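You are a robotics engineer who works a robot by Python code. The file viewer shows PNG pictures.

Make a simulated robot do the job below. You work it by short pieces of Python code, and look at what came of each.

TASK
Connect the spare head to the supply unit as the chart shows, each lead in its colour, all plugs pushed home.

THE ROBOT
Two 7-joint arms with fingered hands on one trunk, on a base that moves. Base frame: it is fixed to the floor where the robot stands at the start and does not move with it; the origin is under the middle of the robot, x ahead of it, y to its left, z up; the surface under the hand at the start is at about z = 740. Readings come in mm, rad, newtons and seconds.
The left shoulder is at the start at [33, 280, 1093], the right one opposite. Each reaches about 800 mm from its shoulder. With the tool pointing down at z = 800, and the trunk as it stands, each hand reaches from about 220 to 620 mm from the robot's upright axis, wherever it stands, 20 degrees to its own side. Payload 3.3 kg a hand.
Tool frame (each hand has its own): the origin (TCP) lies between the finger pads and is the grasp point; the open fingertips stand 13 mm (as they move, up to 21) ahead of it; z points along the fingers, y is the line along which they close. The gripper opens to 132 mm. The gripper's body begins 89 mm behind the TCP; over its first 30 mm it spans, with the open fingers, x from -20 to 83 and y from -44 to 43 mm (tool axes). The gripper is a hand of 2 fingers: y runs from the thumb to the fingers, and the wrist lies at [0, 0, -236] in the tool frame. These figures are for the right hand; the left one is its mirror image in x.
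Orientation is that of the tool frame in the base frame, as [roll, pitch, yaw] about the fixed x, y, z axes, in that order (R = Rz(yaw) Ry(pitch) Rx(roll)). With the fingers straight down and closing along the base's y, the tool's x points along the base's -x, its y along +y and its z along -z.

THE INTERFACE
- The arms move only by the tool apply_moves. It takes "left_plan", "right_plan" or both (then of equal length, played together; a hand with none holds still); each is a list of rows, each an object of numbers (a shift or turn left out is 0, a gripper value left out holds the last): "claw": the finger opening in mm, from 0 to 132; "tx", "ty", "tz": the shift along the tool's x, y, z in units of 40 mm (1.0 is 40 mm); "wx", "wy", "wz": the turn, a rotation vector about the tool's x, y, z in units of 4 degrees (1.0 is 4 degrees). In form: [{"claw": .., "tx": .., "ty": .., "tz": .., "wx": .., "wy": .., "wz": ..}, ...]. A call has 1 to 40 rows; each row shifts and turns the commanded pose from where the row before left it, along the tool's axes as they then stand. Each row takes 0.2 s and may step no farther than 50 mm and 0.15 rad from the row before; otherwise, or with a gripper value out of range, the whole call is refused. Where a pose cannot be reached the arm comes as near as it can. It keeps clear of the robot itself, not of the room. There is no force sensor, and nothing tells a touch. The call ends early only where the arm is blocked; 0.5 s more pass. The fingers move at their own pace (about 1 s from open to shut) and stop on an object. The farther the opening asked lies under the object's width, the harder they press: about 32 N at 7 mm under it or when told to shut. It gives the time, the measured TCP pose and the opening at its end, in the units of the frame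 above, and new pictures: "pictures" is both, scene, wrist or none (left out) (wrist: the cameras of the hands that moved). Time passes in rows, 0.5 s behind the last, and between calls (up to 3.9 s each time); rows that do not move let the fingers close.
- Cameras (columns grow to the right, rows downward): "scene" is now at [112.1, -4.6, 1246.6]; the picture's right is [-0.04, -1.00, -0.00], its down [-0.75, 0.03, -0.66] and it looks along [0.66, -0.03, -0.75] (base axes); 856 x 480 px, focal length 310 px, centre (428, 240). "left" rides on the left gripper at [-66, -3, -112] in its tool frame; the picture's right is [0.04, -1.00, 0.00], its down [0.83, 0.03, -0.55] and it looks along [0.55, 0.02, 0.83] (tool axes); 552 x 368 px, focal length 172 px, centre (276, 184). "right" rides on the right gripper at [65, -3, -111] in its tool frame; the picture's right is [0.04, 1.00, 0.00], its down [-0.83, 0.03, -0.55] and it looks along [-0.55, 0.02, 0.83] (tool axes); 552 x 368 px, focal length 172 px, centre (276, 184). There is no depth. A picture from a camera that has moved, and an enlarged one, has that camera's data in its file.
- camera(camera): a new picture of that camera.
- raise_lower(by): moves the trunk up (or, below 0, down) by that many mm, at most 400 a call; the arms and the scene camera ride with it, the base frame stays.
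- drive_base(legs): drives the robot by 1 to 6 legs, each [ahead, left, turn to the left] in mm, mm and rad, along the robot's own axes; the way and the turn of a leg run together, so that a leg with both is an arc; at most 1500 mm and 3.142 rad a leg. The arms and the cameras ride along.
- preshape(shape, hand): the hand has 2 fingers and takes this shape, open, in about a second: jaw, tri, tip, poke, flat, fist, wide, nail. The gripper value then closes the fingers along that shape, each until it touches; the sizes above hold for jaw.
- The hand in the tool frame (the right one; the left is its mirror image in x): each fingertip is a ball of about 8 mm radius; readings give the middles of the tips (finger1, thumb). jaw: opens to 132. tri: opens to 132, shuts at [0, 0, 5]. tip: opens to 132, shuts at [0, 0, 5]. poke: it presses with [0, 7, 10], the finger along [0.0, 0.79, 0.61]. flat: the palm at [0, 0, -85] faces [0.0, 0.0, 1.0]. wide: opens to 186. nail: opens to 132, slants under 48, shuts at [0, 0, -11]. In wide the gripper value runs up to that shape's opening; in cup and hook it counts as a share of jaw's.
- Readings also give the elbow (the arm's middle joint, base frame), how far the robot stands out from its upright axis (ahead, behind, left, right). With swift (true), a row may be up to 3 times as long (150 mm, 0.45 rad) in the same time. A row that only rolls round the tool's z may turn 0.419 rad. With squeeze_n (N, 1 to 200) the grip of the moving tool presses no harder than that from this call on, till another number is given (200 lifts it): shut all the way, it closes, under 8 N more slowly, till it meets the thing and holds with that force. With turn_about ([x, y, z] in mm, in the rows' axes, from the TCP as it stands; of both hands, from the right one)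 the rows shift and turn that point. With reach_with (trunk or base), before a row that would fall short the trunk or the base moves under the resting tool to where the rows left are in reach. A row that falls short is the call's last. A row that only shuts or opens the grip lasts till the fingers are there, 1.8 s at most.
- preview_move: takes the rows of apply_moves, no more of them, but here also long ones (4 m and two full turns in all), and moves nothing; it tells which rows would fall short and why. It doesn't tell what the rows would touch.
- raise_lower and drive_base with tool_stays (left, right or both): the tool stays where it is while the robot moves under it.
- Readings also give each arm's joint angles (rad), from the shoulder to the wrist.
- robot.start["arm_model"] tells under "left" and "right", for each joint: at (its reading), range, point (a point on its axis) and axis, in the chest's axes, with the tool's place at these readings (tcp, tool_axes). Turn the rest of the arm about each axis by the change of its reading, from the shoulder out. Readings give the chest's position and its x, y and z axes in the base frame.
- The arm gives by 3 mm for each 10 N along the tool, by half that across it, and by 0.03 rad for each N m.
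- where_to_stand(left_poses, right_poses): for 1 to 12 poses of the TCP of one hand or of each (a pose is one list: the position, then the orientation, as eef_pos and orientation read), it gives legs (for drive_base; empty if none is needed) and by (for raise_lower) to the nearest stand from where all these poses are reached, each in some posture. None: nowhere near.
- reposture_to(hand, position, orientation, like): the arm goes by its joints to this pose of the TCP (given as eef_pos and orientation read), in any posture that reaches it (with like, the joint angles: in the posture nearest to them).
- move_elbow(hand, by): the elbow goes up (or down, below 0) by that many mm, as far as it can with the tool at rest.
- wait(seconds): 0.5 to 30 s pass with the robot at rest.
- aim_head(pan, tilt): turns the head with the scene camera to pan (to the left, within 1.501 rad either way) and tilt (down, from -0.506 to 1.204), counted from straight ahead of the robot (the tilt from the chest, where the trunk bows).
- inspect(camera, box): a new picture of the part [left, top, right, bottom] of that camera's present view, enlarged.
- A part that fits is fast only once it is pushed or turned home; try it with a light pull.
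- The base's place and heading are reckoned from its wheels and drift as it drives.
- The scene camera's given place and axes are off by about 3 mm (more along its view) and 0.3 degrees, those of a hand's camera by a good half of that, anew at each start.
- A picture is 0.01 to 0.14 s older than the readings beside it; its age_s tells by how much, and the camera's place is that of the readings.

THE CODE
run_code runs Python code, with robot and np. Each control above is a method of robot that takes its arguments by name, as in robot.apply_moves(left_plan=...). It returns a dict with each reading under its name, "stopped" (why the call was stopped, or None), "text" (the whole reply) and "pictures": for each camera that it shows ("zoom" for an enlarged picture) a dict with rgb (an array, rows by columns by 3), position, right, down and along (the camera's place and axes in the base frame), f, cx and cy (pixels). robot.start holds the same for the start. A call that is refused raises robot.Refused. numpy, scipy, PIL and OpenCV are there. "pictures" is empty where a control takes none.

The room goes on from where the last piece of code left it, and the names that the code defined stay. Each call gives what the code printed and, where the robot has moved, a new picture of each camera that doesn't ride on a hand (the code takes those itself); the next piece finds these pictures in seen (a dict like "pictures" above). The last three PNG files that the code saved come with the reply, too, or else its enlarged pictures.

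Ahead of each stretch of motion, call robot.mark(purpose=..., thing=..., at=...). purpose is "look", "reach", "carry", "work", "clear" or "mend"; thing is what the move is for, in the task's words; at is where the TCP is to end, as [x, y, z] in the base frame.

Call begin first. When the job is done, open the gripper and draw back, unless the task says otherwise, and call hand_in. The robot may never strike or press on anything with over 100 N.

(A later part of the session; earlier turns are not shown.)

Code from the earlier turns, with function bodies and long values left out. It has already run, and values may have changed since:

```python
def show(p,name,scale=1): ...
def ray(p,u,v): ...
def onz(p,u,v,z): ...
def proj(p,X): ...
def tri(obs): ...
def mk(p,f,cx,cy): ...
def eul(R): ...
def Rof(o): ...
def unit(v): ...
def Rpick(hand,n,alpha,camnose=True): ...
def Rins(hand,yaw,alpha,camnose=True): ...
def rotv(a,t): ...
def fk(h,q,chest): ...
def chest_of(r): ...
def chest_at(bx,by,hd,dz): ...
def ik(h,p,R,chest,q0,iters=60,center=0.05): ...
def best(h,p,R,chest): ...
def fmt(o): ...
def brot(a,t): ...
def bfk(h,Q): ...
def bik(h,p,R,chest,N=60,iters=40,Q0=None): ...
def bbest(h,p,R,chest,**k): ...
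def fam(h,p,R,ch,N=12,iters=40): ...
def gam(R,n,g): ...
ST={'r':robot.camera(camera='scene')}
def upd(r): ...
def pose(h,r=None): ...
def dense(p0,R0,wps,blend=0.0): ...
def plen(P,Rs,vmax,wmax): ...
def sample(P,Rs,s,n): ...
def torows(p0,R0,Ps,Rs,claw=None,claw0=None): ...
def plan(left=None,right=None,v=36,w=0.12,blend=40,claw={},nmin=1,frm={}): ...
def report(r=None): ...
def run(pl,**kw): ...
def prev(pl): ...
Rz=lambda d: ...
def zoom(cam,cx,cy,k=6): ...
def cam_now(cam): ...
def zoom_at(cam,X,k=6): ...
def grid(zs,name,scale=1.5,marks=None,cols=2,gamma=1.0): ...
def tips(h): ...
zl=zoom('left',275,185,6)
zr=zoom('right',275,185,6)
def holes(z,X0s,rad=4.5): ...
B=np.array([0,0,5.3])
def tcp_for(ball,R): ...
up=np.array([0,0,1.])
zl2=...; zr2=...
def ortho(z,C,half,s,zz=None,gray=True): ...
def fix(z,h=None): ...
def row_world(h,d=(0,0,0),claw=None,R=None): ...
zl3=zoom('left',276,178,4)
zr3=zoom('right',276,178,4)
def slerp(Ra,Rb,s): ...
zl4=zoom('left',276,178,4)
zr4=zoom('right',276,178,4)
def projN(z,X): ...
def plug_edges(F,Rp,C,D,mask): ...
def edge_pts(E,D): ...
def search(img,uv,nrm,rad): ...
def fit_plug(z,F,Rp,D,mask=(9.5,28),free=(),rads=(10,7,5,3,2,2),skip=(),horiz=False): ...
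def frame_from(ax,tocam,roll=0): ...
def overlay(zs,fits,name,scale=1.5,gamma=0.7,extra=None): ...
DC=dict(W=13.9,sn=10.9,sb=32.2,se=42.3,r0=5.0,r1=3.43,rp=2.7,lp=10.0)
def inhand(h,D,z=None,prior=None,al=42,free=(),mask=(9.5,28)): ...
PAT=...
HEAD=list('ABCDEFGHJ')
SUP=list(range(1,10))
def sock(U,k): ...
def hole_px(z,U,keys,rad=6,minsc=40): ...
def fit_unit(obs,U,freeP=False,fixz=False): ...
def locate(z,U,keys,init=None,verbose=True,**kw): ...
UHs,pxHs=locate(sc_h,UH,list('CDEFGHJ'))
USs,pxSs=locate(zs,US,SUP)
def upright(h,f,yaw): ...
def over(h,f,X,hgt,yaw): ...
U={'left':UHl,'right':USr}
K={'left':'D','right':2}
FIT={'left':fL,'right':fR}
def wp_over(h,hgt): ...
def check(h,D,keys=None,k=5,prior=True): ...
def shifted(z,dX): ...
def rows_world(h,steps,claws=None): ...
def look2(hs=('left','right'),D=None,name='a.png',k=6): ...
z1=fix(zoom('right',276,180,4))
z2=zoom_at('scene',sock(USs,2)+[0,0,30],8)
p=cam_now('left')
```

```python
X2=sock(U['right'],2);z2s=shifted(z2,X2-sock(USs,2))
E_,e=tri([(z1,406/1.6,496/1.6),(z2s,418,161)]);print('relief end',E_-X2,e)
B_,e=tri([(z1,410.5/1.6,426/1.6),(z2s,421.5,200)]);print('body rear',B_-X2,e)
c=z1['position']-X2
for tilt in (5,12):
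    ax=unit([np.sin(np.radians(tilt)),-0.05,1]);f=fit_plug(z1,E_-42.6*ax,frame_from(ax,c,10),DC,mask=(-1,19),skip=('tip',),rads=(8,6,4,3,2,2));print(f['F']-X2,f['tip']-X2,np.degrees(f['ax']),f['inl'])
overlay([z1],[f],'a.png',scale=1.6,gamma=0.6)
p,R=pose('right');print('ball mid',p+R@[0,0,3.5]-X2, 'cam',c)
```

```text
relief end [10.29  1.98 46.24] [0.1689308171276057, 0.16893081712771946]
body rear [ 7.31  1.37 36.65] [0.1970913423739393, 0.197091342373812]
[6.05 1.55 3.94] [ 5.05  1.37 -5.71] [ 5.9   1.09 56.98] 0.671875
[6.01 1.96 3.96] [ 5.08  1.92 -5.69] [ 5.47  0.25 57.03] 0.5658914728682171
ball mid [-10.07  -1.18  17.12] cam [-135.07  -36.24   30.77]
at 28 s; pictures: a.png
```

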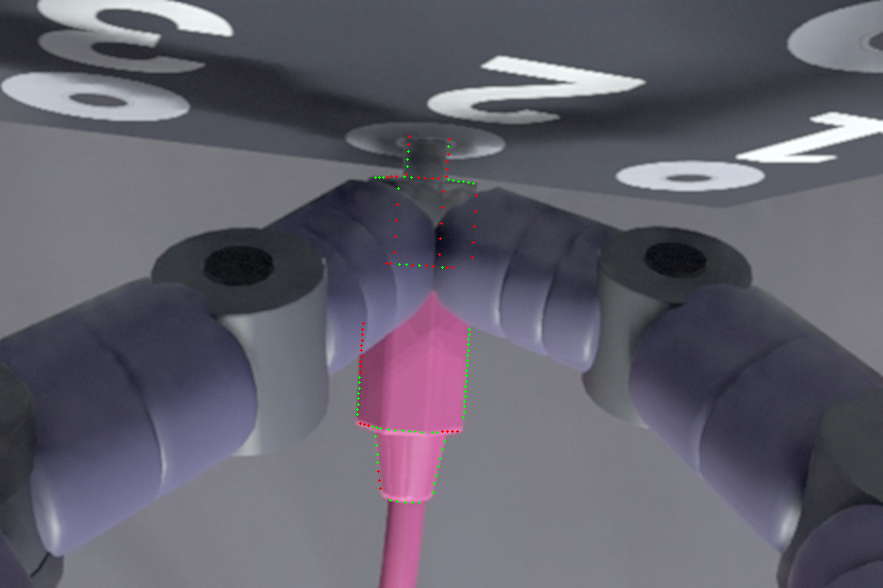

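```python
robot.mark(purpose='mend',thing='pink cable',at=(pose('right')[0]+[15,2.5,8]).tolist())
rr_=[{'claw':27}]+rows_world('right',[(6,1.0,5),(8,1.6,3)])
ll_=rows_world('left',[(-0.6,0,2),(-0.6,0,2),(0,0,1)])
r=run(dict(left_plan=ll_,right_plan=rr_))
print(r['right_fingertips'])
def standing(h,D,z=None,depth=5,tilts=((0,0),(10,0),(-10,0),(0,8),(0,-8)),mask=None,skip=('tip',)):
    X=sock(U[h],K[h]);z=z or fix(zoom_at(h,X+up*24,4));out=[]
    for tx,ty in tilts:
        for roll in (0,22):
            ax=unit([np.tan(np.radians(tx)),np.tan(np.radians(ty)),1])
            out.append(fit_plug(z,X+ax*(D['lp']-depth),frame_from(ax,z['position']-X,roll),D,mask=mask,skip=skip))
    f=max(out,key=lambda f:f['inl']-0.3*f['rms']);f['z']=z
    print(h,'F-hole',f['F']-X,'tilt',np.degrees(f['ax'][:2]),'inl %.2f'%f['inl']);return f
z=fix(zoom_at('right',sock(U['right'],2),2.2));U['right'],_=locate(z,U['right'],SUP)
f=standing('right',DC);p,R=pose('right');print('ball mid - hole',p+R@B-sock(U['right'],2))
overlay([f['z']],[f],'a.png',gamma=0.6)
```

```text
left [726.0, 81.4, 1013.2] [3.043, -0.893, -0.025] w 9.5 q [2.37, 0.58, -2.13, 1.87, -0.95, -0.3, 1.28] elb [397.1, 290.1, 1249.8]
right [719.0, -128.8, 895.0] [-3.122, 0.925, -2.867] w 28.7 q [1.95, -0.09, -2.07, 1.37, -0.71, -0.44, 1.1] elb [403.7, -360.0, 1170.4]
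t 28.8 base [119.7, -98.3, -0.105] chest [137.0, -100.4, 1093.2] stopped None
["left joints allow a turn about the tool's z of: [4.363, -1.745]", "right joints allow a turn about the tool's z of: [4.189, -1.047]"]
[[0.6, 23.3, 4.6], [0.7, -22.4, 5.3]]
holes [1, 2, 3, 6, 7] o [716.77 -89.44 871.06] th -6.32 rms 0.531
right F-hole [ 0.66 -0.    5.19] tilt [ 5.87 -0.24] inl 0.88
ball mid - hole [10.8   1.93 20.76]
at 29 s; pictures: scene, a.png
```

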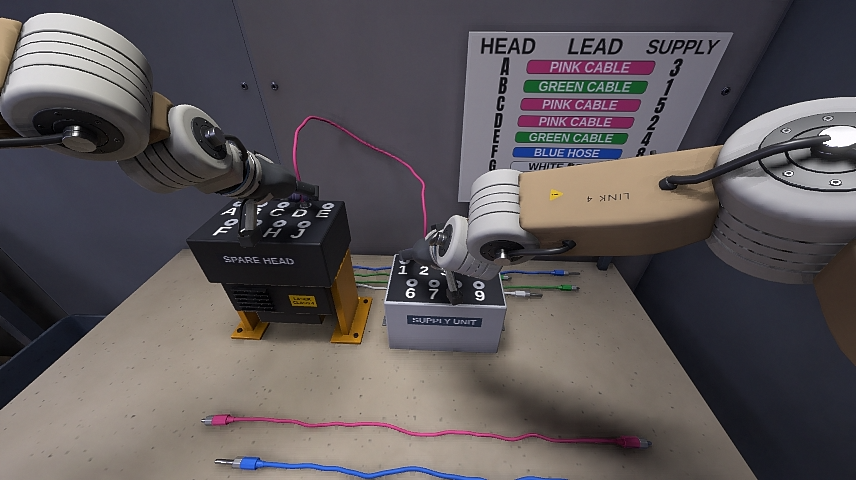

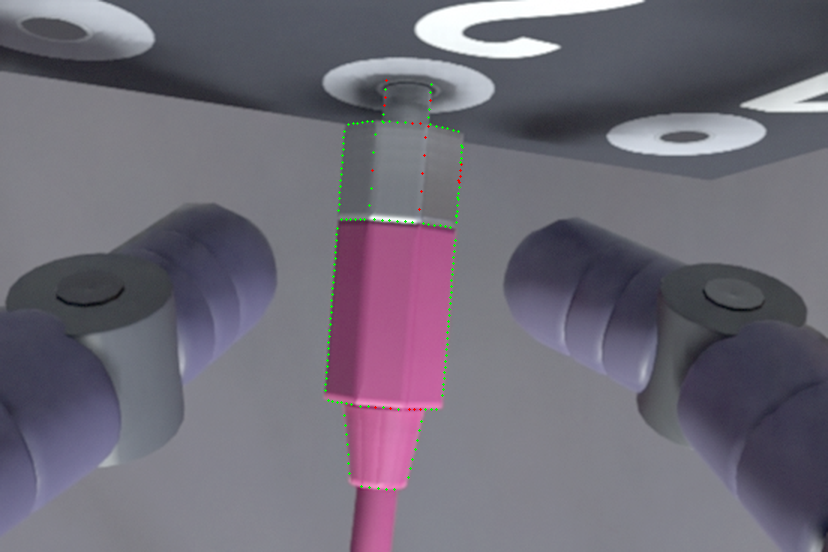

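```python
np.set_printoptions(precision=4)
for h in ('left','right'):
    c=cam_now(h);p,R=pose(h);print(h,R.T@(c['position']-p),R.T@c['right'],R.T@c['down'],R.T@c['along'])
    c=robot.start['pictures'].get(h)
for h,z,pp,oo in (('left',zl2,[511.3,123.0,771.5],[3.138,0.732,-1.675]),('right',zr2,[450.6,-496.4,772.7],[3.138,-0.734,-1.664]),('left',zl4,[589.5,95.6,1083.1],[3.131,-0.838,-0.098]),('right',zr4,[561.1,-175.7,963.9],[3.135,0.833,-2.885]),('left',zl,[515.8,135.8,853.3],[3.14,0.633,-1.683]),('right',zr,[451.5,-512.7,851.2],[3.139,-0.628,-1.679])):
    R=Rof(oo);print(h,R.T@(z['position']-pp),R.T@z['right'],R.T@z['down'],R.T@z['along'])
np.set_printoptions(precision=2)
```

```text
left [ -66.7424   -2.3278 -111.5857] [ 0.0422 -0.9991 -0.0001] [ 0.832   0.0352 -0.5537] [0.5531 0.0233 0.8328]
right [  65.4151   -3.6419 -112.3429] [0.0398 0.9992 0.0004] [-0.8304  0.0334 -0.5561] [-0.5557  0.0218  0.8311]
left [ -65.2635   -2.941  -111.8373] [ 0.0427 -0.9991 -0.0023] [ 0.8318  0.0367 -0.5538] [0.5534 0.0217 0.8327]
right [  65.3605   -2.9235 -112.3594] [0.0431 0.9991 0.002 ] [-0.8329  0.0369 -0.5522] [-0.5519  0.022   0.8336]
left [ -66.1425   -2.6387 -109.8541] [ 0.0391 -0.9992 -0.0005] [ 0.8335  0.0328 -0.5515] [0.5511 0.0212 0.8342]
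right [  65.3542   -2.2667 -111.0082] [0.0407 0.9992 0.0006] [-0.8328  0.0343 -0.5526] [-0.5521  0.0222  0.8335]
left [ -66.9095   -4.1483 -110.7886] [ 0.037  -0.9993 -0.0001] [ 0.8323  0.0308 -0.5533] [0.553  0.0204 0.833 ]
right [  64.727    -2.3146 -112.9212] [0.0416 0.9992 0.0018] [-0.8332  0.0357 -0.5517] [-0.5514  0.0214  0.834 ]
at 29 s; pictures: none, as the robot has not moved
```

```python
def orth(r_,d_,a_):
    u,s,vt=np.linalg.svd(np.column_stack([r_,d_,a_]));return u@vt
CAX={'left':orth([0.0403,-0.9992,-0.0007],[0.8324,0.0339,-0.5531],[0.5527,0.0217,0.8332]),'right':orth([0.0413,0.9992,0.0012],[-0.8323,0.0351,-0.5532],[-0.5528,0.0218,0.833])}
CT={}
for h,z,uv,dep in (('left',zl2,(421,247),133.6),('right',zr2,(403.5,243),132.8)):
    CT[h]=B-CAX[h]@np.array([(uv[0]/1.5-z['cx'])/z['f'],(uv[1]/1.5-z['cy'])/z['f'],1])*dep;print(h,CT[h])
def fix(z,h=None,at=None):
    h=h or z.get('cam')
    if h in CT and z.get('fixed')!=2:
        p,R=at or pose(h);z=dict(z);A=R@CAX[h];z.update(position=p+R@CT[h],right=A[:,0],down=A[:,1],along=A[:,2],fixed=2,cam=h)
    return z
_zoom=zoom
def zoom(cam,cx,cy,k=6): return fix(_zoom(cam,cx,cy,k))
def cam_now(cam): return fix(robot.camera(camera=cam)['pictures'][cam],cam)
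print('table grips:')
inhand('left',DC,z=zl3);inhand('right',DC,z=zr3)
print('after lift:')
inhand('left',DC,z=zl4);inhand('right',DC,z=zr4)
z=zoom_at('right',sock(U['right'],2),2.2);U['right'],_=locate(z,U['right'],[1,3,4,5,6,7,8,9])
f=standing('right',DC);p,R=pose('right');print('ball mid - hole',p+R@B-sock(U['right'],2))
```

```text
left [ -66.85   -1.71 -110.67]
right [  66.06   -1.23 -110.25]
table grips:
left tip_t [-18.2    1.22  28.75] alpha 45.4 side -2.2 s 19.7 off 3.5 inl 0.71 rms 0.30 tip [736.67  77.09 981.16] ax [-0.11  0.03  0.99] {}
right tip_t [19.41  0.49 25.41] alpha 42.2 side -0.5 s 18.2 off 1.9 inl 0.67 rms 0.32 tip [ 727.29 -126.47  864.2 ] ax [-0.09 -0.    1.  ] {}
after lift:
left tip_t [-18.75   0.41  28.46] alpha 38.5 side -3.4 s 19.3 off 6.4 inl 0.88 rms 0.23 tip [736.19  77.93 980.86] ax [0. 0. 1.] {}
right tip_t [19.68  0.49 26.19] alpha 36.9 side 0.6 s 18.6 off 4.9 inl 0.93 rms 0.35 tip [ 727.74 -126.36  863.52] ax [0. 0. 1.] {}
holes [1, 3, 4, 6, 7] o [717.52 -87.47 870.05] th -5.64 rms 0.548
right F-hole [-0.78 -1.38  5.56] tilt [6.45 0.18] inl 0.87
ball mid - hole [ 9.56  0.01 21.76]
at 29 s; pictures: 167_zoom.png, 169_zoom.png
```

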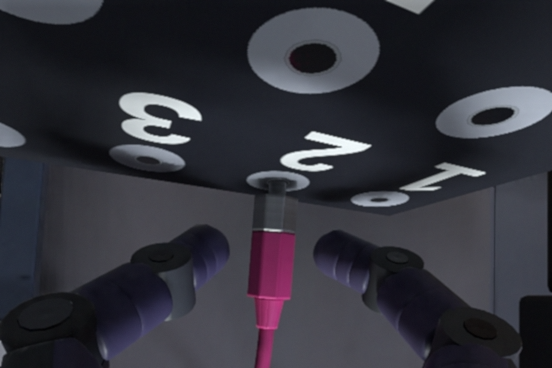

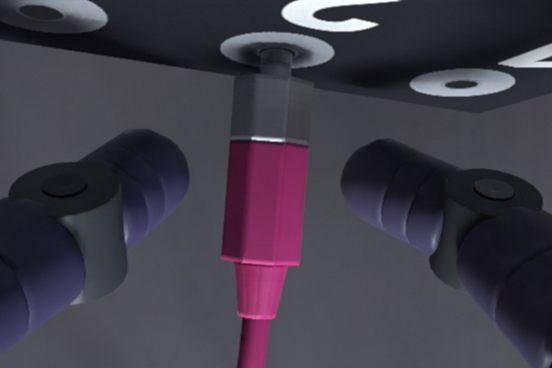

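```python
def hole_px(z,U,keys,rad=6,minsc=25):
    Hh,Ww=z['rgb'].shape[:2];ks=[]
    for k in keys:
        X=sock(U,k)
        if (X-z['position'])@z['along']<20: continue
        uv=projN(z,X+np.array([[7,0,0],[-7,0,0],[0,7,0],[0,-7,0.]]))
        if (uv>0).all() and (uv[:,0]<Ww).all() and (uv[:,1]<Hh).all():ks.append(k)
    H=holes(z,{k:sock(U,k) for k in ks},rad=rad)
    return {k:proj(z,X) for k,(X,sc,dm) in H.items() if sc>minsc and abs(dm-(6.6 if PAT[k][1]==0 else 7.5))<0.9},H
z=zoom_at('right',sock(U['right'],2),1.8);U['right'],_=locate(z,U['right'],[1,3,4,5,6,7,8,9])
f=standing('right',DC);p,R=pose('right')
G=f['F']+19.5*f['ax']+np.array([0.97,0.26,0])*1.2;dv=G-(p+R@B);print(dv)
r=run(dict(right_plan=rows_world('right',[dv*0.6,dv*0.4])+[{},{'claw':0}]))
print(r['right_fingertips'])
FIT['right']=inhand('right',DC,al=31,mask=(9.5,28))
z=zoom_at('right',sock(U['right'],2),1.8);U['right'],_=locate(z,U['right'],[1,3,4,5,6,7,8,9]);print(FIT['right']['F']-sock(U['right'],2))
overlay([FIT['right']['z']],[FIT['right']],'a.png',gamma=0.6)
```

```text
holes [1, 3, 6, 7] o [717.   -88.66 870.45] th -6.29 rms 0.129
right F-hole [ 0.59 -0.03  5.14] tilt [ 5.93 -0.13] inl 0.89
[-6.78 -0.92  3.17]
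left [725.5, 81.3, 1010.8] [3.046, -0.892, -0.029] w 2.8 q [2.37, 0.58, -2.13, 1.87, -0.95, -0.3, 1.28] elb [397.1, 290.1, 1249.8]
right [710.6, -128.5, 897.6] [-3.122, 0.925, -2.867] w 11.4 q [1.96, -0.08, -2.06, 1.4, -0.73, -0.45, 1.12] elb [402.1, -361.2, 1174.0]
t 31.0 base [119.5, -98.3, -0.105] chest [136.5, -100.5, 1093.2] stopped None
["right joints allow a turn about the tool's z of: [4.189, -1.047]"]
[[0.0, 10.6, 4.4], [0.0, -11.5, 2.4]]
right tip_t [25.04  0.19 19.66] alpha 33.7 side 0.2 s 19.1 off -1.9 inl 0.88 rms 0.36 tip [ 711.26 -128.52  865.77] ax [0.05 0.02 1.  ] {}
holes [3, 4, 6, 7] o [715.9  -88.3  870.28] th -6.45 rms 0.047
[0.43 0.25 5.17]
at 31 s; pictures: scene, a.png
```

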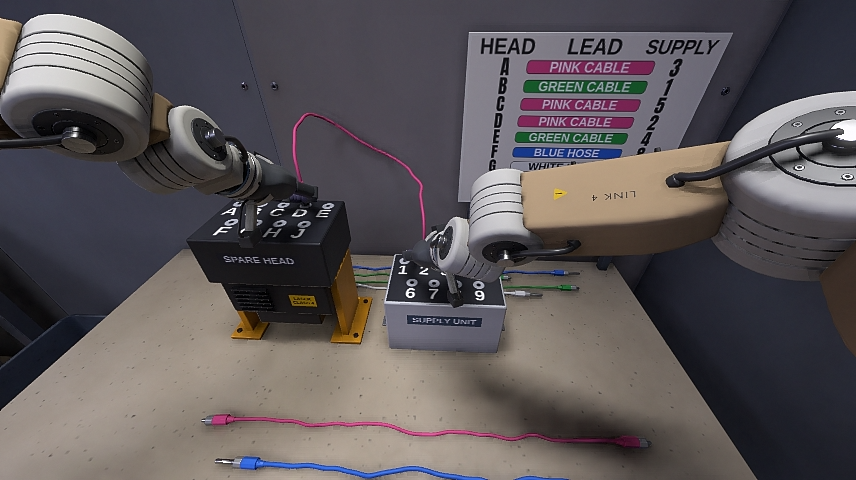

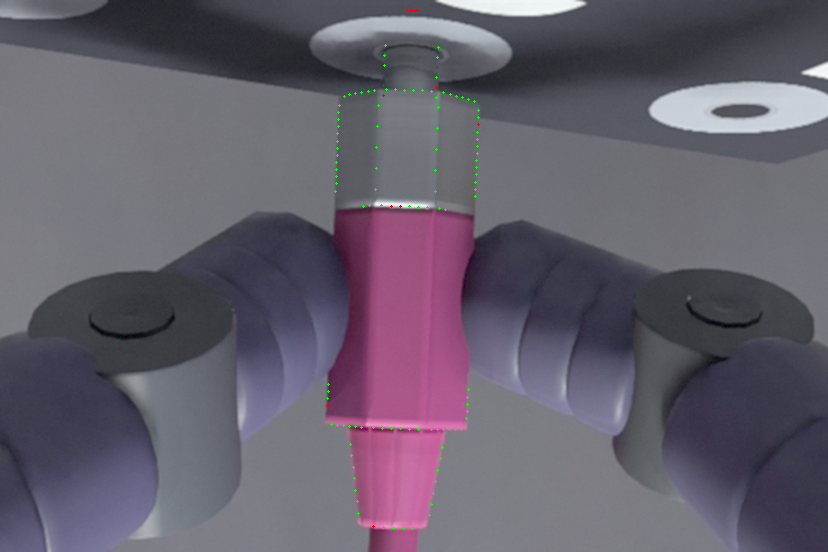

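```python
robot.mark(purpose='work',thing='pink cable',at=(pose('right')[0]-[0,0,6]).tolist())
r=run(dict(right_plan=rows_world('right',[(-0.3,-0.3,-3),(0.4,0,-3),(0.6,0.1,-3),(0.5,0.1,-2.5)])))
USED={'D',2}
def free_keys(h): return [k for k in (HEAD if K[h] in HEAD else SUP) if k not in USED and k!=K[h]]
def seat(h,D,prior=True,**kw):
    f=inhand(h,D,prior=FIT[h] if prior else None,**kw);FIT[h]=f
    z=zoom_at(h,sock(U[h],K[h]),1.8);U[h],_=locate(z,U[h],free_keys(h));d=f['F']-sock(U[h],K[h]);print(h,'nut face minus hole',d);return d
seat('right',DC)
zs_=zoom_at('scene',sock(UHs,'D')+up*10,8)
overlay([zoom('left',276,170,5),FIT['right']['z']],[None,None],'a.png',gamma=0.6,scale=1.25);grid([zs_],'b.png',gamma=0.7)
print(r['left_fingertips'],r['right_fingertips'])
```

```text
left [724.9, 81.8, 1011.8] [3.046, -0.894, -0.028] w 0.8 q [2.36, 0.57, -2.13, 1.86, -0.94, -0.3, 1.27] elb [399.7, 289.2, 1251.6]
right [714.3, -130.2, 894.3] [-3.129, 0.942, -2.875] w 11.5 q [1.94, -0.08, -2.07, 1.4, -0.71, -0.47, 1.1] elb [404.1, -363.5, 1167.2]
t 32.3 base [119.5, -98.3, -0.105] chest [135.5, -100.7, 1092.6] stopped None
["right joints allow a turn about the tool's z of: [4.189, -1.047]"]
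right tip_t [26.73  0.73 16.31] alpha 29.7 side 0.7 s 19.0 off -3.6 inl 0.70 rms 0.31 tip [ 711.73 -130.36  863.09] ax [0.11 0.02 0.99] {}
holes [1, 4, 6, 7] o [718.   -89.76 869.62] th -6.35 rms 0.079
right nut face minus hole [-0.75 -0.13  3.11]
[[-0.6, 8.0, 4.5], [0.2, -5.9, 4.1]] [[0.0, 10.6, 4.4], [0.0, -11.5, 2.4]]
at 32 s; pictures: scene, a.png, b.png
```

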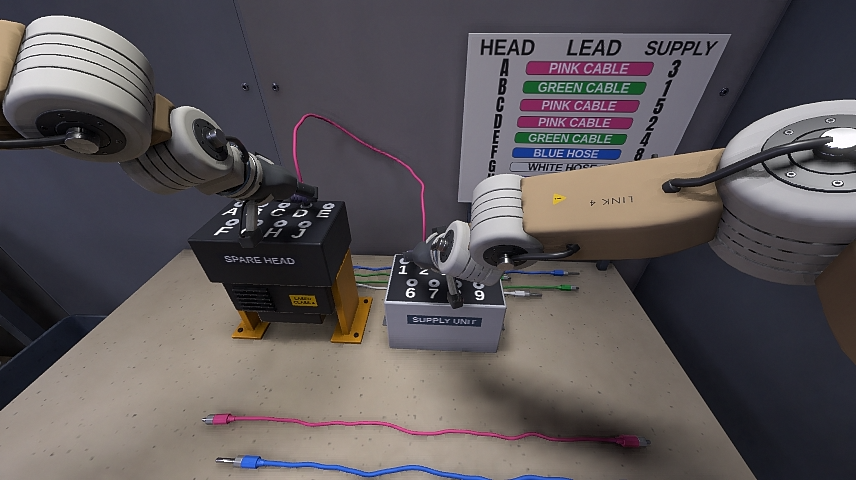

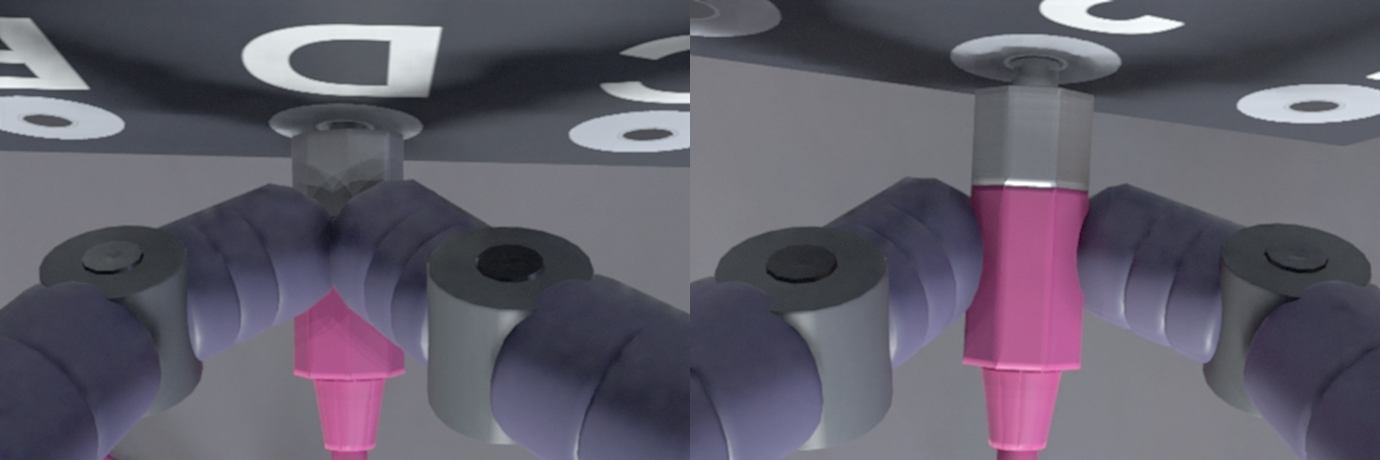

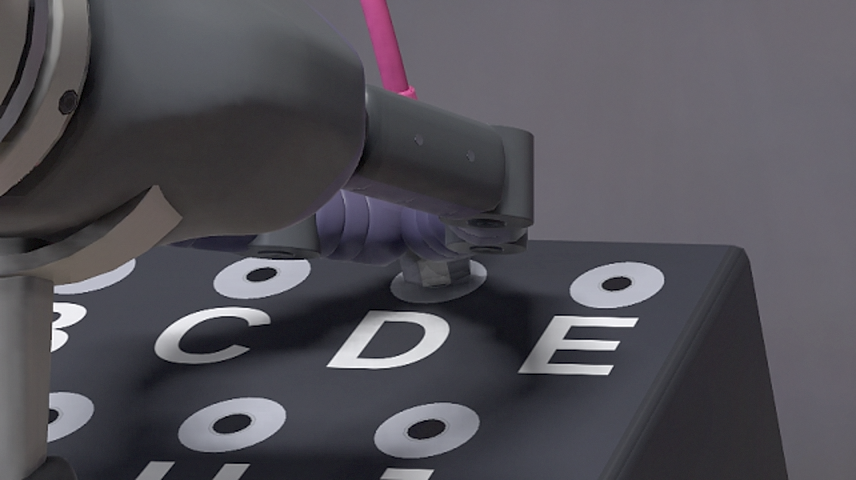

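```python
robot.mark(purpose='mend',thing='pink cable',at=(pose('right')[0]-[2.5,0,3]).tolist())
ll_=[{'claw':27}]+rows_world('left',[(4.5,-0.5,0.3),(4.5,-0.5,0)])
rr_=rows_world('right',[(-1.0,-0.2,0),(-1.0,-0.2,0),(-1.0,-0.2,0)])
r=run(dict(left_plan=ll_,right_plan=rr_))
seat('right',DC)
z=zoom_at('left',sock(U['left'],'D'),1.8);U['left'],_=locate(z,U['left'],free_keys('left'))
f=standing('left',DC,depth=9,skip=('tip','pin'));p,R=pose('left');print('ball mid - hole',p+R@B-sock(U['left'],'D'))
overlay([f['z'],FIT['right']['z']],[f,None],'a.png',gamma=0.6,scale=1.25)
```

```text
left [735.0, 80.3, 1011.6] [3.045, -0.893, -0.029] w 27.9 q [2.35, 0.56, -2.13, 1.81, -0.93, -0.29, 1.24] elb [402.8, 289.1, 1252.1]
right [710.0, -130.1, 891.9] [-3.128, 0.939, -2.873] w 11.5 q [1.94, -0.08, -2.07, 1.41, -0.72, -0.48, 1.11] elb [407.7, -362.4, 1161.8]
t 33.4 base [119.6, -98.3, -0.105] chest [136.5, -99.0, 1092.2] stopped None
["left joints allow a turn about the tool's z of: [4.363, -1.92]", "right joints allow a turn about the tool's z of: [4.189, -1.047]"]
right tip_t [24.88  0.56 18.58] alpha 34.2 side 0.4 s 18.3 off -3.0 inl 0.70 rms 0.31 tip [ 710.21 -129.72  860.85] ax [0.03 0.01 1.  ] {}
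holes [1, 3, 4, 6, 7, 8] o [715.64 -89.34 870.66] th -6.38 rms 0.112
right nut face minus hole [-0.6  -0.04 -0.12]
holes ['C', 'E', 'H', 'J'] o [750.68 198.44 989.82] th -6.31 rms 0.120
left F-hole [0.15 0.08 1.27] tilt [2.88 1.81] inl 0.88
ball mid - hole [ 1.77  1.96 18.47]
at 33 s; pictures: scene, a.png
```

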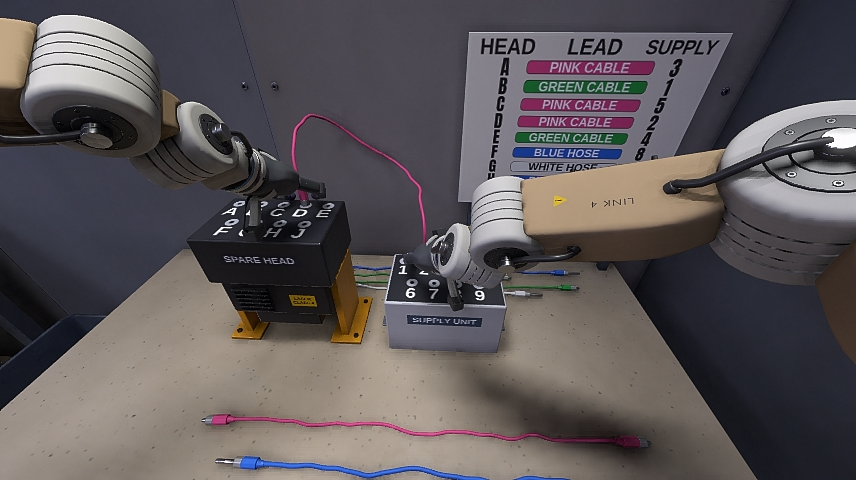

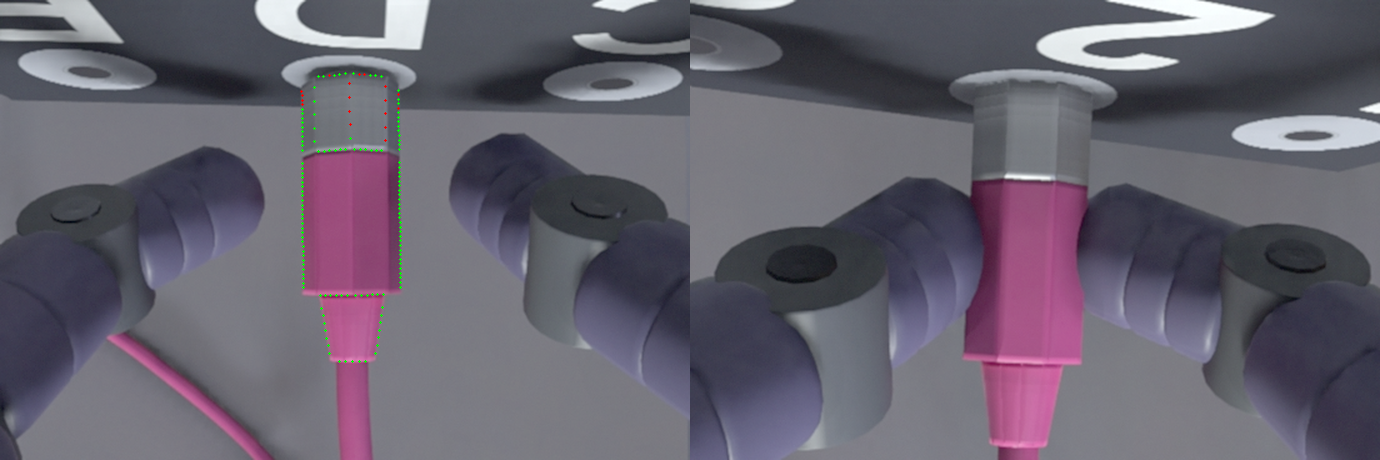

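```python
robot.mark(purpose='work',thing='pink cable',at=(pose('left')[0]).tolist())
ll_=rows_world('left',[(0.3,-1.3,1.5),(0,0,0)])+[{'claw':0}]+rows_world('left',[(-0.6,-0.5,-3.2),(0,0,-3.2)])
rr_=[{},{},{}]+rows_world('right',[(0.3,0,3.6),(0.3,0,3.6)])
r=run(dict(left_plan=ll_,right_plan=rr_))
seat('right',DC);seat('left',DC,prior=False,al=39)
overlay([FIT['left']['z'],FIT['right']['z']],[FIT['left'],None],'a.png',gamma=0.6,scale=1.25)
```

```text
left [735.8, 81.3, 1010.7] [3.043, -0.902, -0.024] w 10.4 q [2.34, 0.56, -2.12, 1.82, -0.93, -0.3, 1.25] elb [401.1, 289.3, 1246.7]
right [709.4, -131.6, 892.3] [-3.125, 0.928, -2.868] w 11.4 q [1.97, -0.09, -2.08, 1.42, -0.71, -0.46, 1.14] elb [398.7, -362.5, 1174.4]
t 36.2 base [119.5, -98.3, -0.105] chest [137.8, -100.8, 1091.8] stopped None
["left joints allow a turn about the tool's z of: [4.363, -1.92]", "right joints allow a turn about the tool's z of: [4.189, -1.047]"]
right tip_t [24.23  0.52 20.77] alpha 36.4 side 0.5 s 19.0 off -1.9 inl 0.82 rms 0.36 tip [ 711.38 -130.87  860.45] ax [0.01 0.   1.  ] {}
holes [1, 3, 4, 6, 7, 8] o [715.76 -90.73 870.29] th -6.32 rms 0.077
right nut face minus hole [ 0.13  0.14 -0.14]
left tip_t [-23.25  -0.45  19.84] alpha 40.1 side -3.8 s 17.4 off -3.8 inl 0.76 rms 0.29 tip [736.87  79.77 980.18] ax [-0.03 -0.    1.  ] {}
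holes ['C', 'E', 'H', 'J'] o [750.44 200.49 989.7 ] th -6.28 rms 0.042
left nut face minus hole [-0.6   0.    0.18]
at 36 s; pictures: scene, a.png
```

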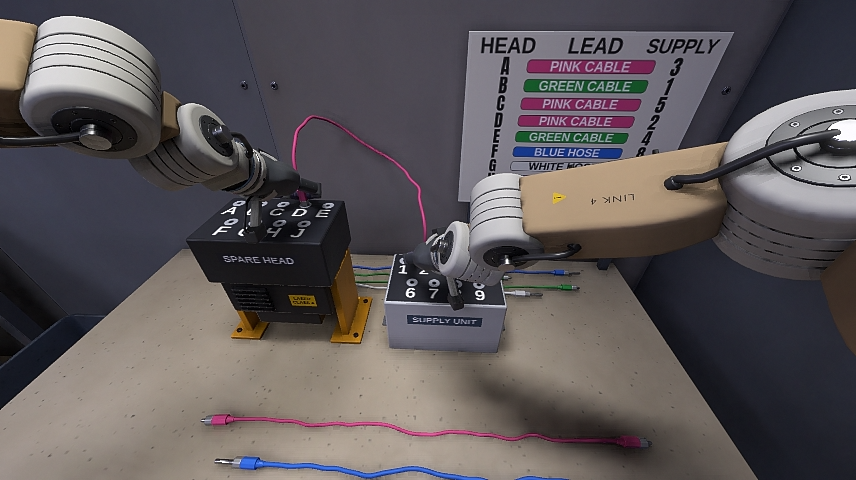

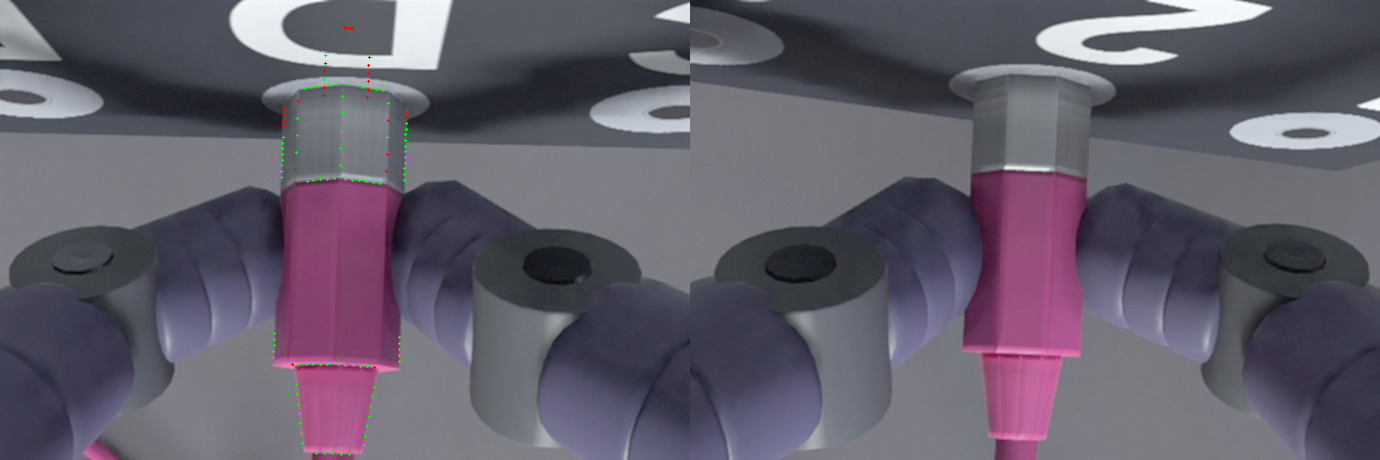

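```python
r=run(dict(left_plan=rows_world('left',[(0,0,-1.8),(0,0,0),(0,0,4),(0,0,4.3)])))
seat('left',DC)
overlay([FIT['left']['z']],[None],'a.png',gamma=0.6,scale=1.25)
grid([cam_now('left'),cam_now('right')],'b.png',gamma=0.8,scale=1.2)
```

```text
left [735.5, 81.2, 1011.2] [3.049, -0.894, -0.029] w 10.3 q [2.35, 0.56, -2.12, 1.82, -0.94, -0.3, 1.25] elb [403.6, 288.6, 1248.2]
right [709.8, -131.6, 892.3] [-3.125, 0.928, -2.866] w 11.4 q [1.97, -0.08, -2.08, 1.42, -0.72, -0.46, 1.14] elb [403.8, -363.5, 1172.3]
t 37.1 base [119.5, -98.3, -0.105] chest [138.9, -99.6, 1091.9] stopped None
["left joints allow a turn about the tool's z of: [4.363, -1.92]"]
left tip_t [-23.04  -0.39  20.58] alpha 40.8 side -3.7 s 17.7 off -3.5 inl 0.65 rms 0.34 tip [737.03  79.65 980.38] ax [-0.04 -0.    1.  ] {}
holes ['C', 'E', 'H', 'J'] o [750.39 200.34 990.04] th -6.32 rms 0.031
left nut face minus hole [-0.36  0.01  0.04]
at 37 s; pictures: scene, a.png, b.png
```

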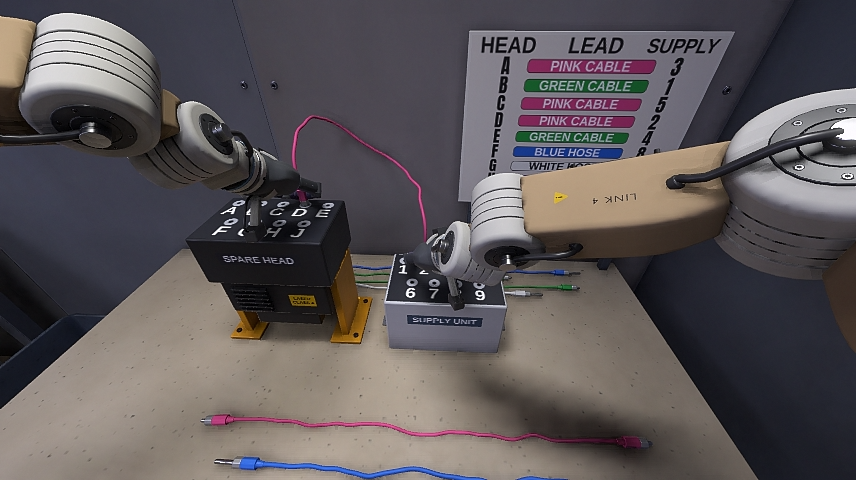

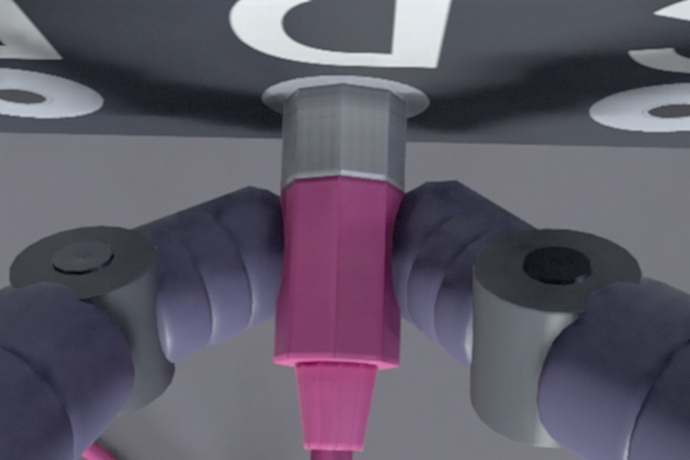

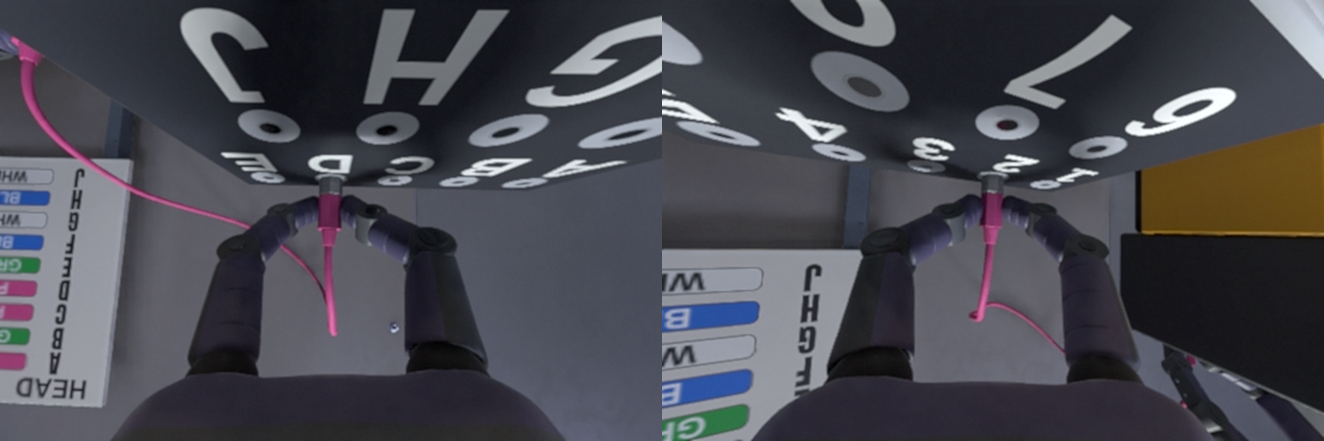

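```python
def back(h,d=55):
    p,R=pose(h);v=-R[:,2];v=unit(v*[1,1,0])*0.8+up*0.6;return p+v*d,R
def with_open(pl,claw):
    return {k:[{'claw':claw[k.split('_')[0]]}]+v for k,v in pl.items()}
def hover(h,G,n,hgt,al=42):
    R=Rpick(h,n,al);return tcp_for(np.array([G[0],G[1],ZP+1+hgt]),R),R
ZP=746.5
def goto_lead(GL,nl,GR,nr,hgt=22,al=42):
    wl=[back('left'),([600,135,1040],slerp(pose('left')[1],Rpick('left',nl,al),0.12)),hover('left',GL,nl,hgt+50,al-5),hover('left',GL,nl,hgt,al)]
    wr=[back('right'),([585,-190,940],slerp(pose('right')[1],Rpick('right',nr,al),0.12)),hover('right',GR,nr,hgt+50,al-5),hover('right',GR,nr,hgt,al)]
    return plan(left=wl,right=wr,v=36,w=0.125,blend=50)
GL,nl=[495.2,207],unit([0.1,1,0]);GR,nr=[423.7,-423],unit([-0.1,-1,0])
pl=with_open(goto_lead(GL,nl,GR,nr),dict(left=24,right=24));r=prev(pl)
```

```text
{'left_plan': 23, 'right_plan': 23} every row is in reach
left fingertips at the last pose, as now bent (base frame): [[484.0, 205.0, 772.0], [506.0, 202.0, 772.0]]
right fingertips at the last pose, as now bent (base frame): [[413.0, -421.0, 772.0], [436.0, -422.0, 773.0]]
at 37 s; pictures: scene
```

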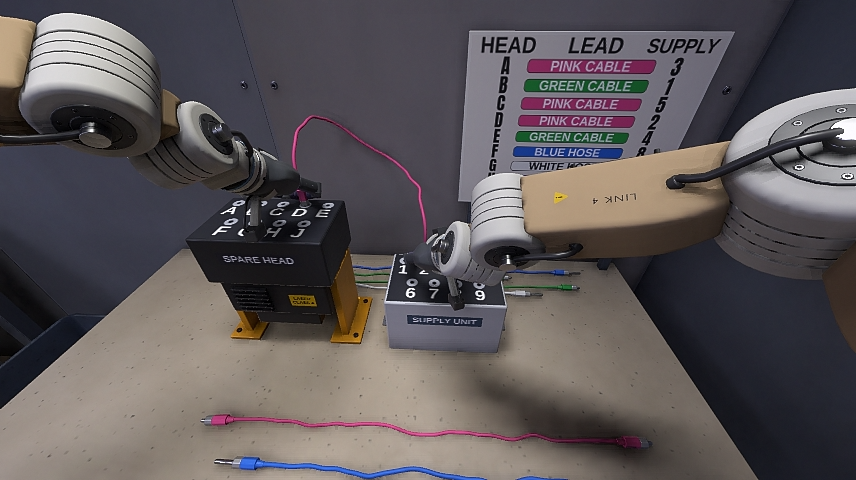

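```python
robot.mark(purpose='clear',thing='pink cable',at=back('right')[0].tolist())
robot.mark(purpose='reach',thing='pink cable',at=[GR[0],GR[1],770])
r=run(pl)
def table_plug(h,G,n,D,k=4):
    G=np.array([G[0],G[1],ZP]);z=zoom_at(h,G+n*(2 if D['lp']<15 else 10),k if D['lp']<15 else 3.3);out=[];lat=np.cross(up,n)
    for dl in (-2.5,0,2.5):
        for ds in (-3,0,3):
            out.append(fit_plug(z,G+(19+ds)*n+dl*lat,frame_from(-n,up),D,mask=None,horiz=True))
    f=max(out,key=lambda f:f['inl']-0.3*f['rms']);f['z']=z;f['G']=f['F']+19*f['ax'];f['n']=-f['ax'];p,R=pose(h)
    roll=(np.degrees(np.arctan2(f['R'][2,1],f['R'][2,0]))+22.5)%45-22.5
    print(h,'G',f['G'],'n',f['n'],'roll %.1f inl %.2f'%(roll,f['inl']),'G-ball',f['G']-(p+R@B));return f
tL=table_plug('left',GL,nl,DC);tR=table_plug('right',GR,nr,DC)
overlay([tL['z'],tR['z']],[tL,tR],'a.png',scale=1.25)
grid([zoom_at('scene',sock(USs,2)+up*15,8),zoom_at('scene',sock(UHs,'D')+up*15,8)],'b.png',gamma=0.8)
```

```text
left [494.7, 202.0, 774.9] [3.141, 0.733, -1.672] w 24.8 q [1.95, -0.01, -2.46, 1.91, -1.37, 0.18, 0.14] elb [461.2, 124.5, 1160.5]
right [425.1, -418.4, 776.1] [-3.135, -0.739, -1.675] w 24.3 q [1.97, -0.2, -2.44, 1.84, -1.32, 0.31, 0.2] elb [401.5, -337.1, 1165.1]
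t 43.6 base [119.5, -98.3, -0.105] chest [137.6, -100.7, 1091.8] stopped None
["left joints allow a turn about the tool's z of: [3.142, -2.793]", "right joints allow a turn about the tool's z of: [2.793, -3.142]"]
left G [492.61 206.23 744.18] n [0.02 1.   0.  ] roll -3.8 inl 0.87 G-ball [ -2.44   0.7  -26.78]
right G [ 423.93 -422.58  747.72] n [-0.11 -0.99  0.  ] roll 3.3 inl 0.79 G-ball [ -0.83  -0.62 -24.46]
at 44 s; pictures: scene, a.png, b.png
```

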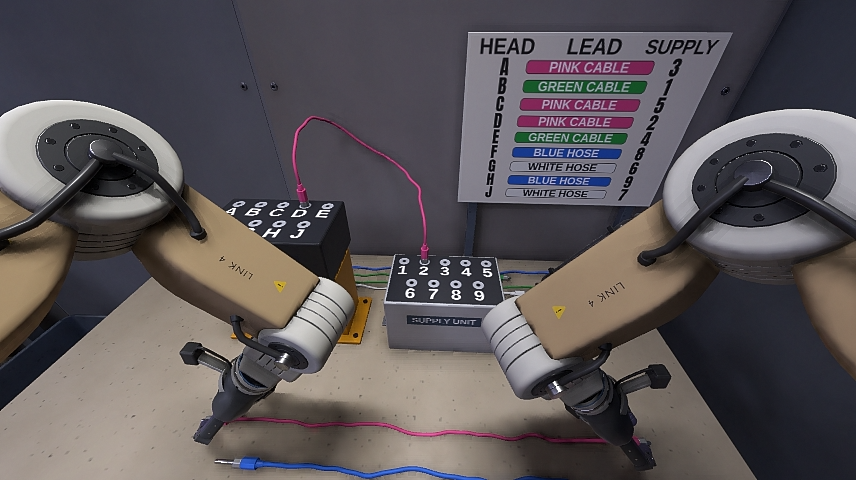

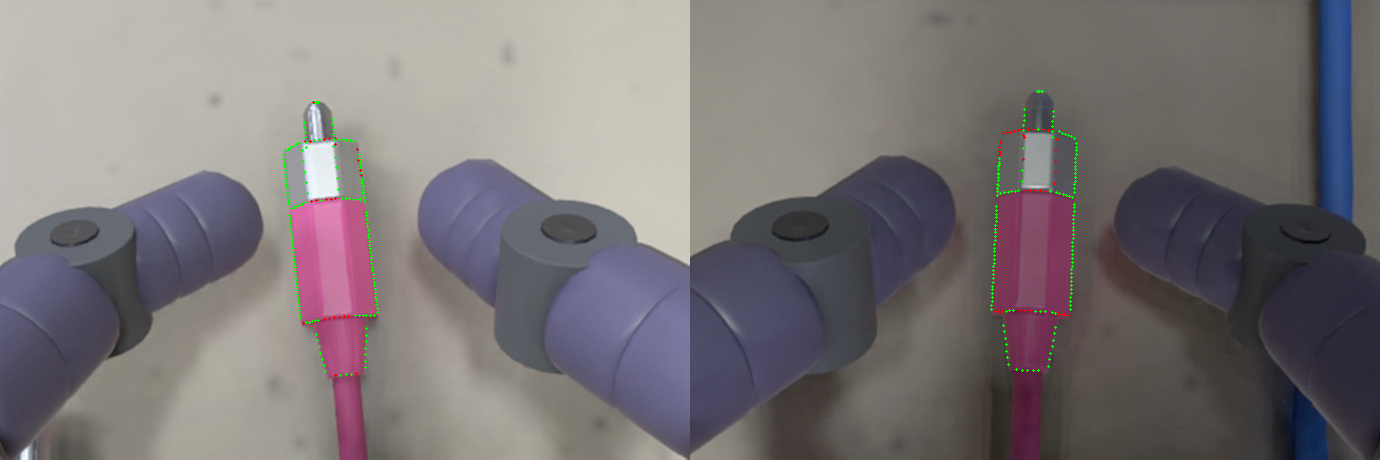

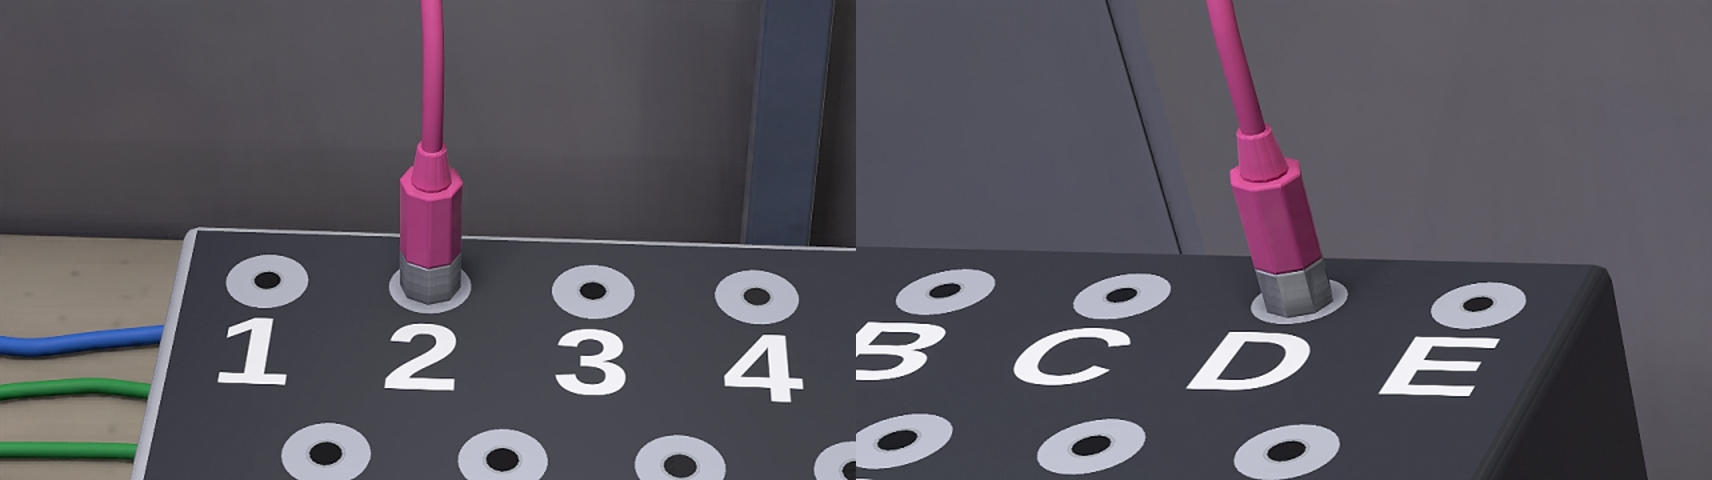

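```python
def descend(T,dz,al=42,close=False):
    W={}
    for h,f in T.items():
        R=Rpick(h,f['n'],al);G=np.array([f['G'][0],f['G'][1],dz[h]]);W[h]=[(tcp_for(G+up*9,R),R),(tcp_for(G,R),R)]
    pl=plan(**W,v=10,w=0.06,blend=4)
    if close:
        for k in pl:pl[k]+=[{},{'claw':0}]
    return pl
r=run(descend(dict(left=tL,right=tR),dict(left=746.3,right=748.0)))
tL2=table_plug('left',tL['G'],tL['n'],DC,k=5);tR2=table_plug('right',tR['G'],tR['n'],DC,k=5)
print(r['left_fingertips'],r['right_fingertips'])
overlay([tL2['z'],tR2['z']],[tL2,tR2],'a.png',scale=1.25)
```

```text
left [493.0, 202.9, 753.8] [-3.135, 0.739, -1.59] w 25.3 q [1.89, -0.03, -2.5, 1.82, -1.34, 0.21, 0.16] elb [462.1, 118.0, 1146.5]
right [424.4, -418.4, 752.7] [3.14, -0.733, -1.679] w 25.3 q [1.9, -0.21, -2.48, 1.78, -1.31, 0.29, 0.19] elb [403.2, -336.1, 1146.3]
t 44.9 base [119.5, -98.3, -0.105] chest [136.8, -101.8, 1093.1] stopped None
["left joints allow a turn about the tool's z of: [3.142, -2.793]", "right joints allow a turn about the tool's z of: [2.793, -3.142]"]
left G [492.95 205.68 746.25] n [ 0.02  1.   -0.03] roll -0.8 inl 0.79 G-ball [-0.15 -0.79 -3.63]
right G [ 423.67 -421.74  746.52] n [-0.11 -0.99 -0.  ] roll 0.7 inl 0.76 G-ball [-0.34  0.18 -2.25]
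[[-0.5, 20.0, 4.8], [-0.3, -20.0, 3.8]] [[0.0, 20.0, 5.6], [0.6, -20.1, 3.6]]
at 45 s; pictures: scene, a.png
```

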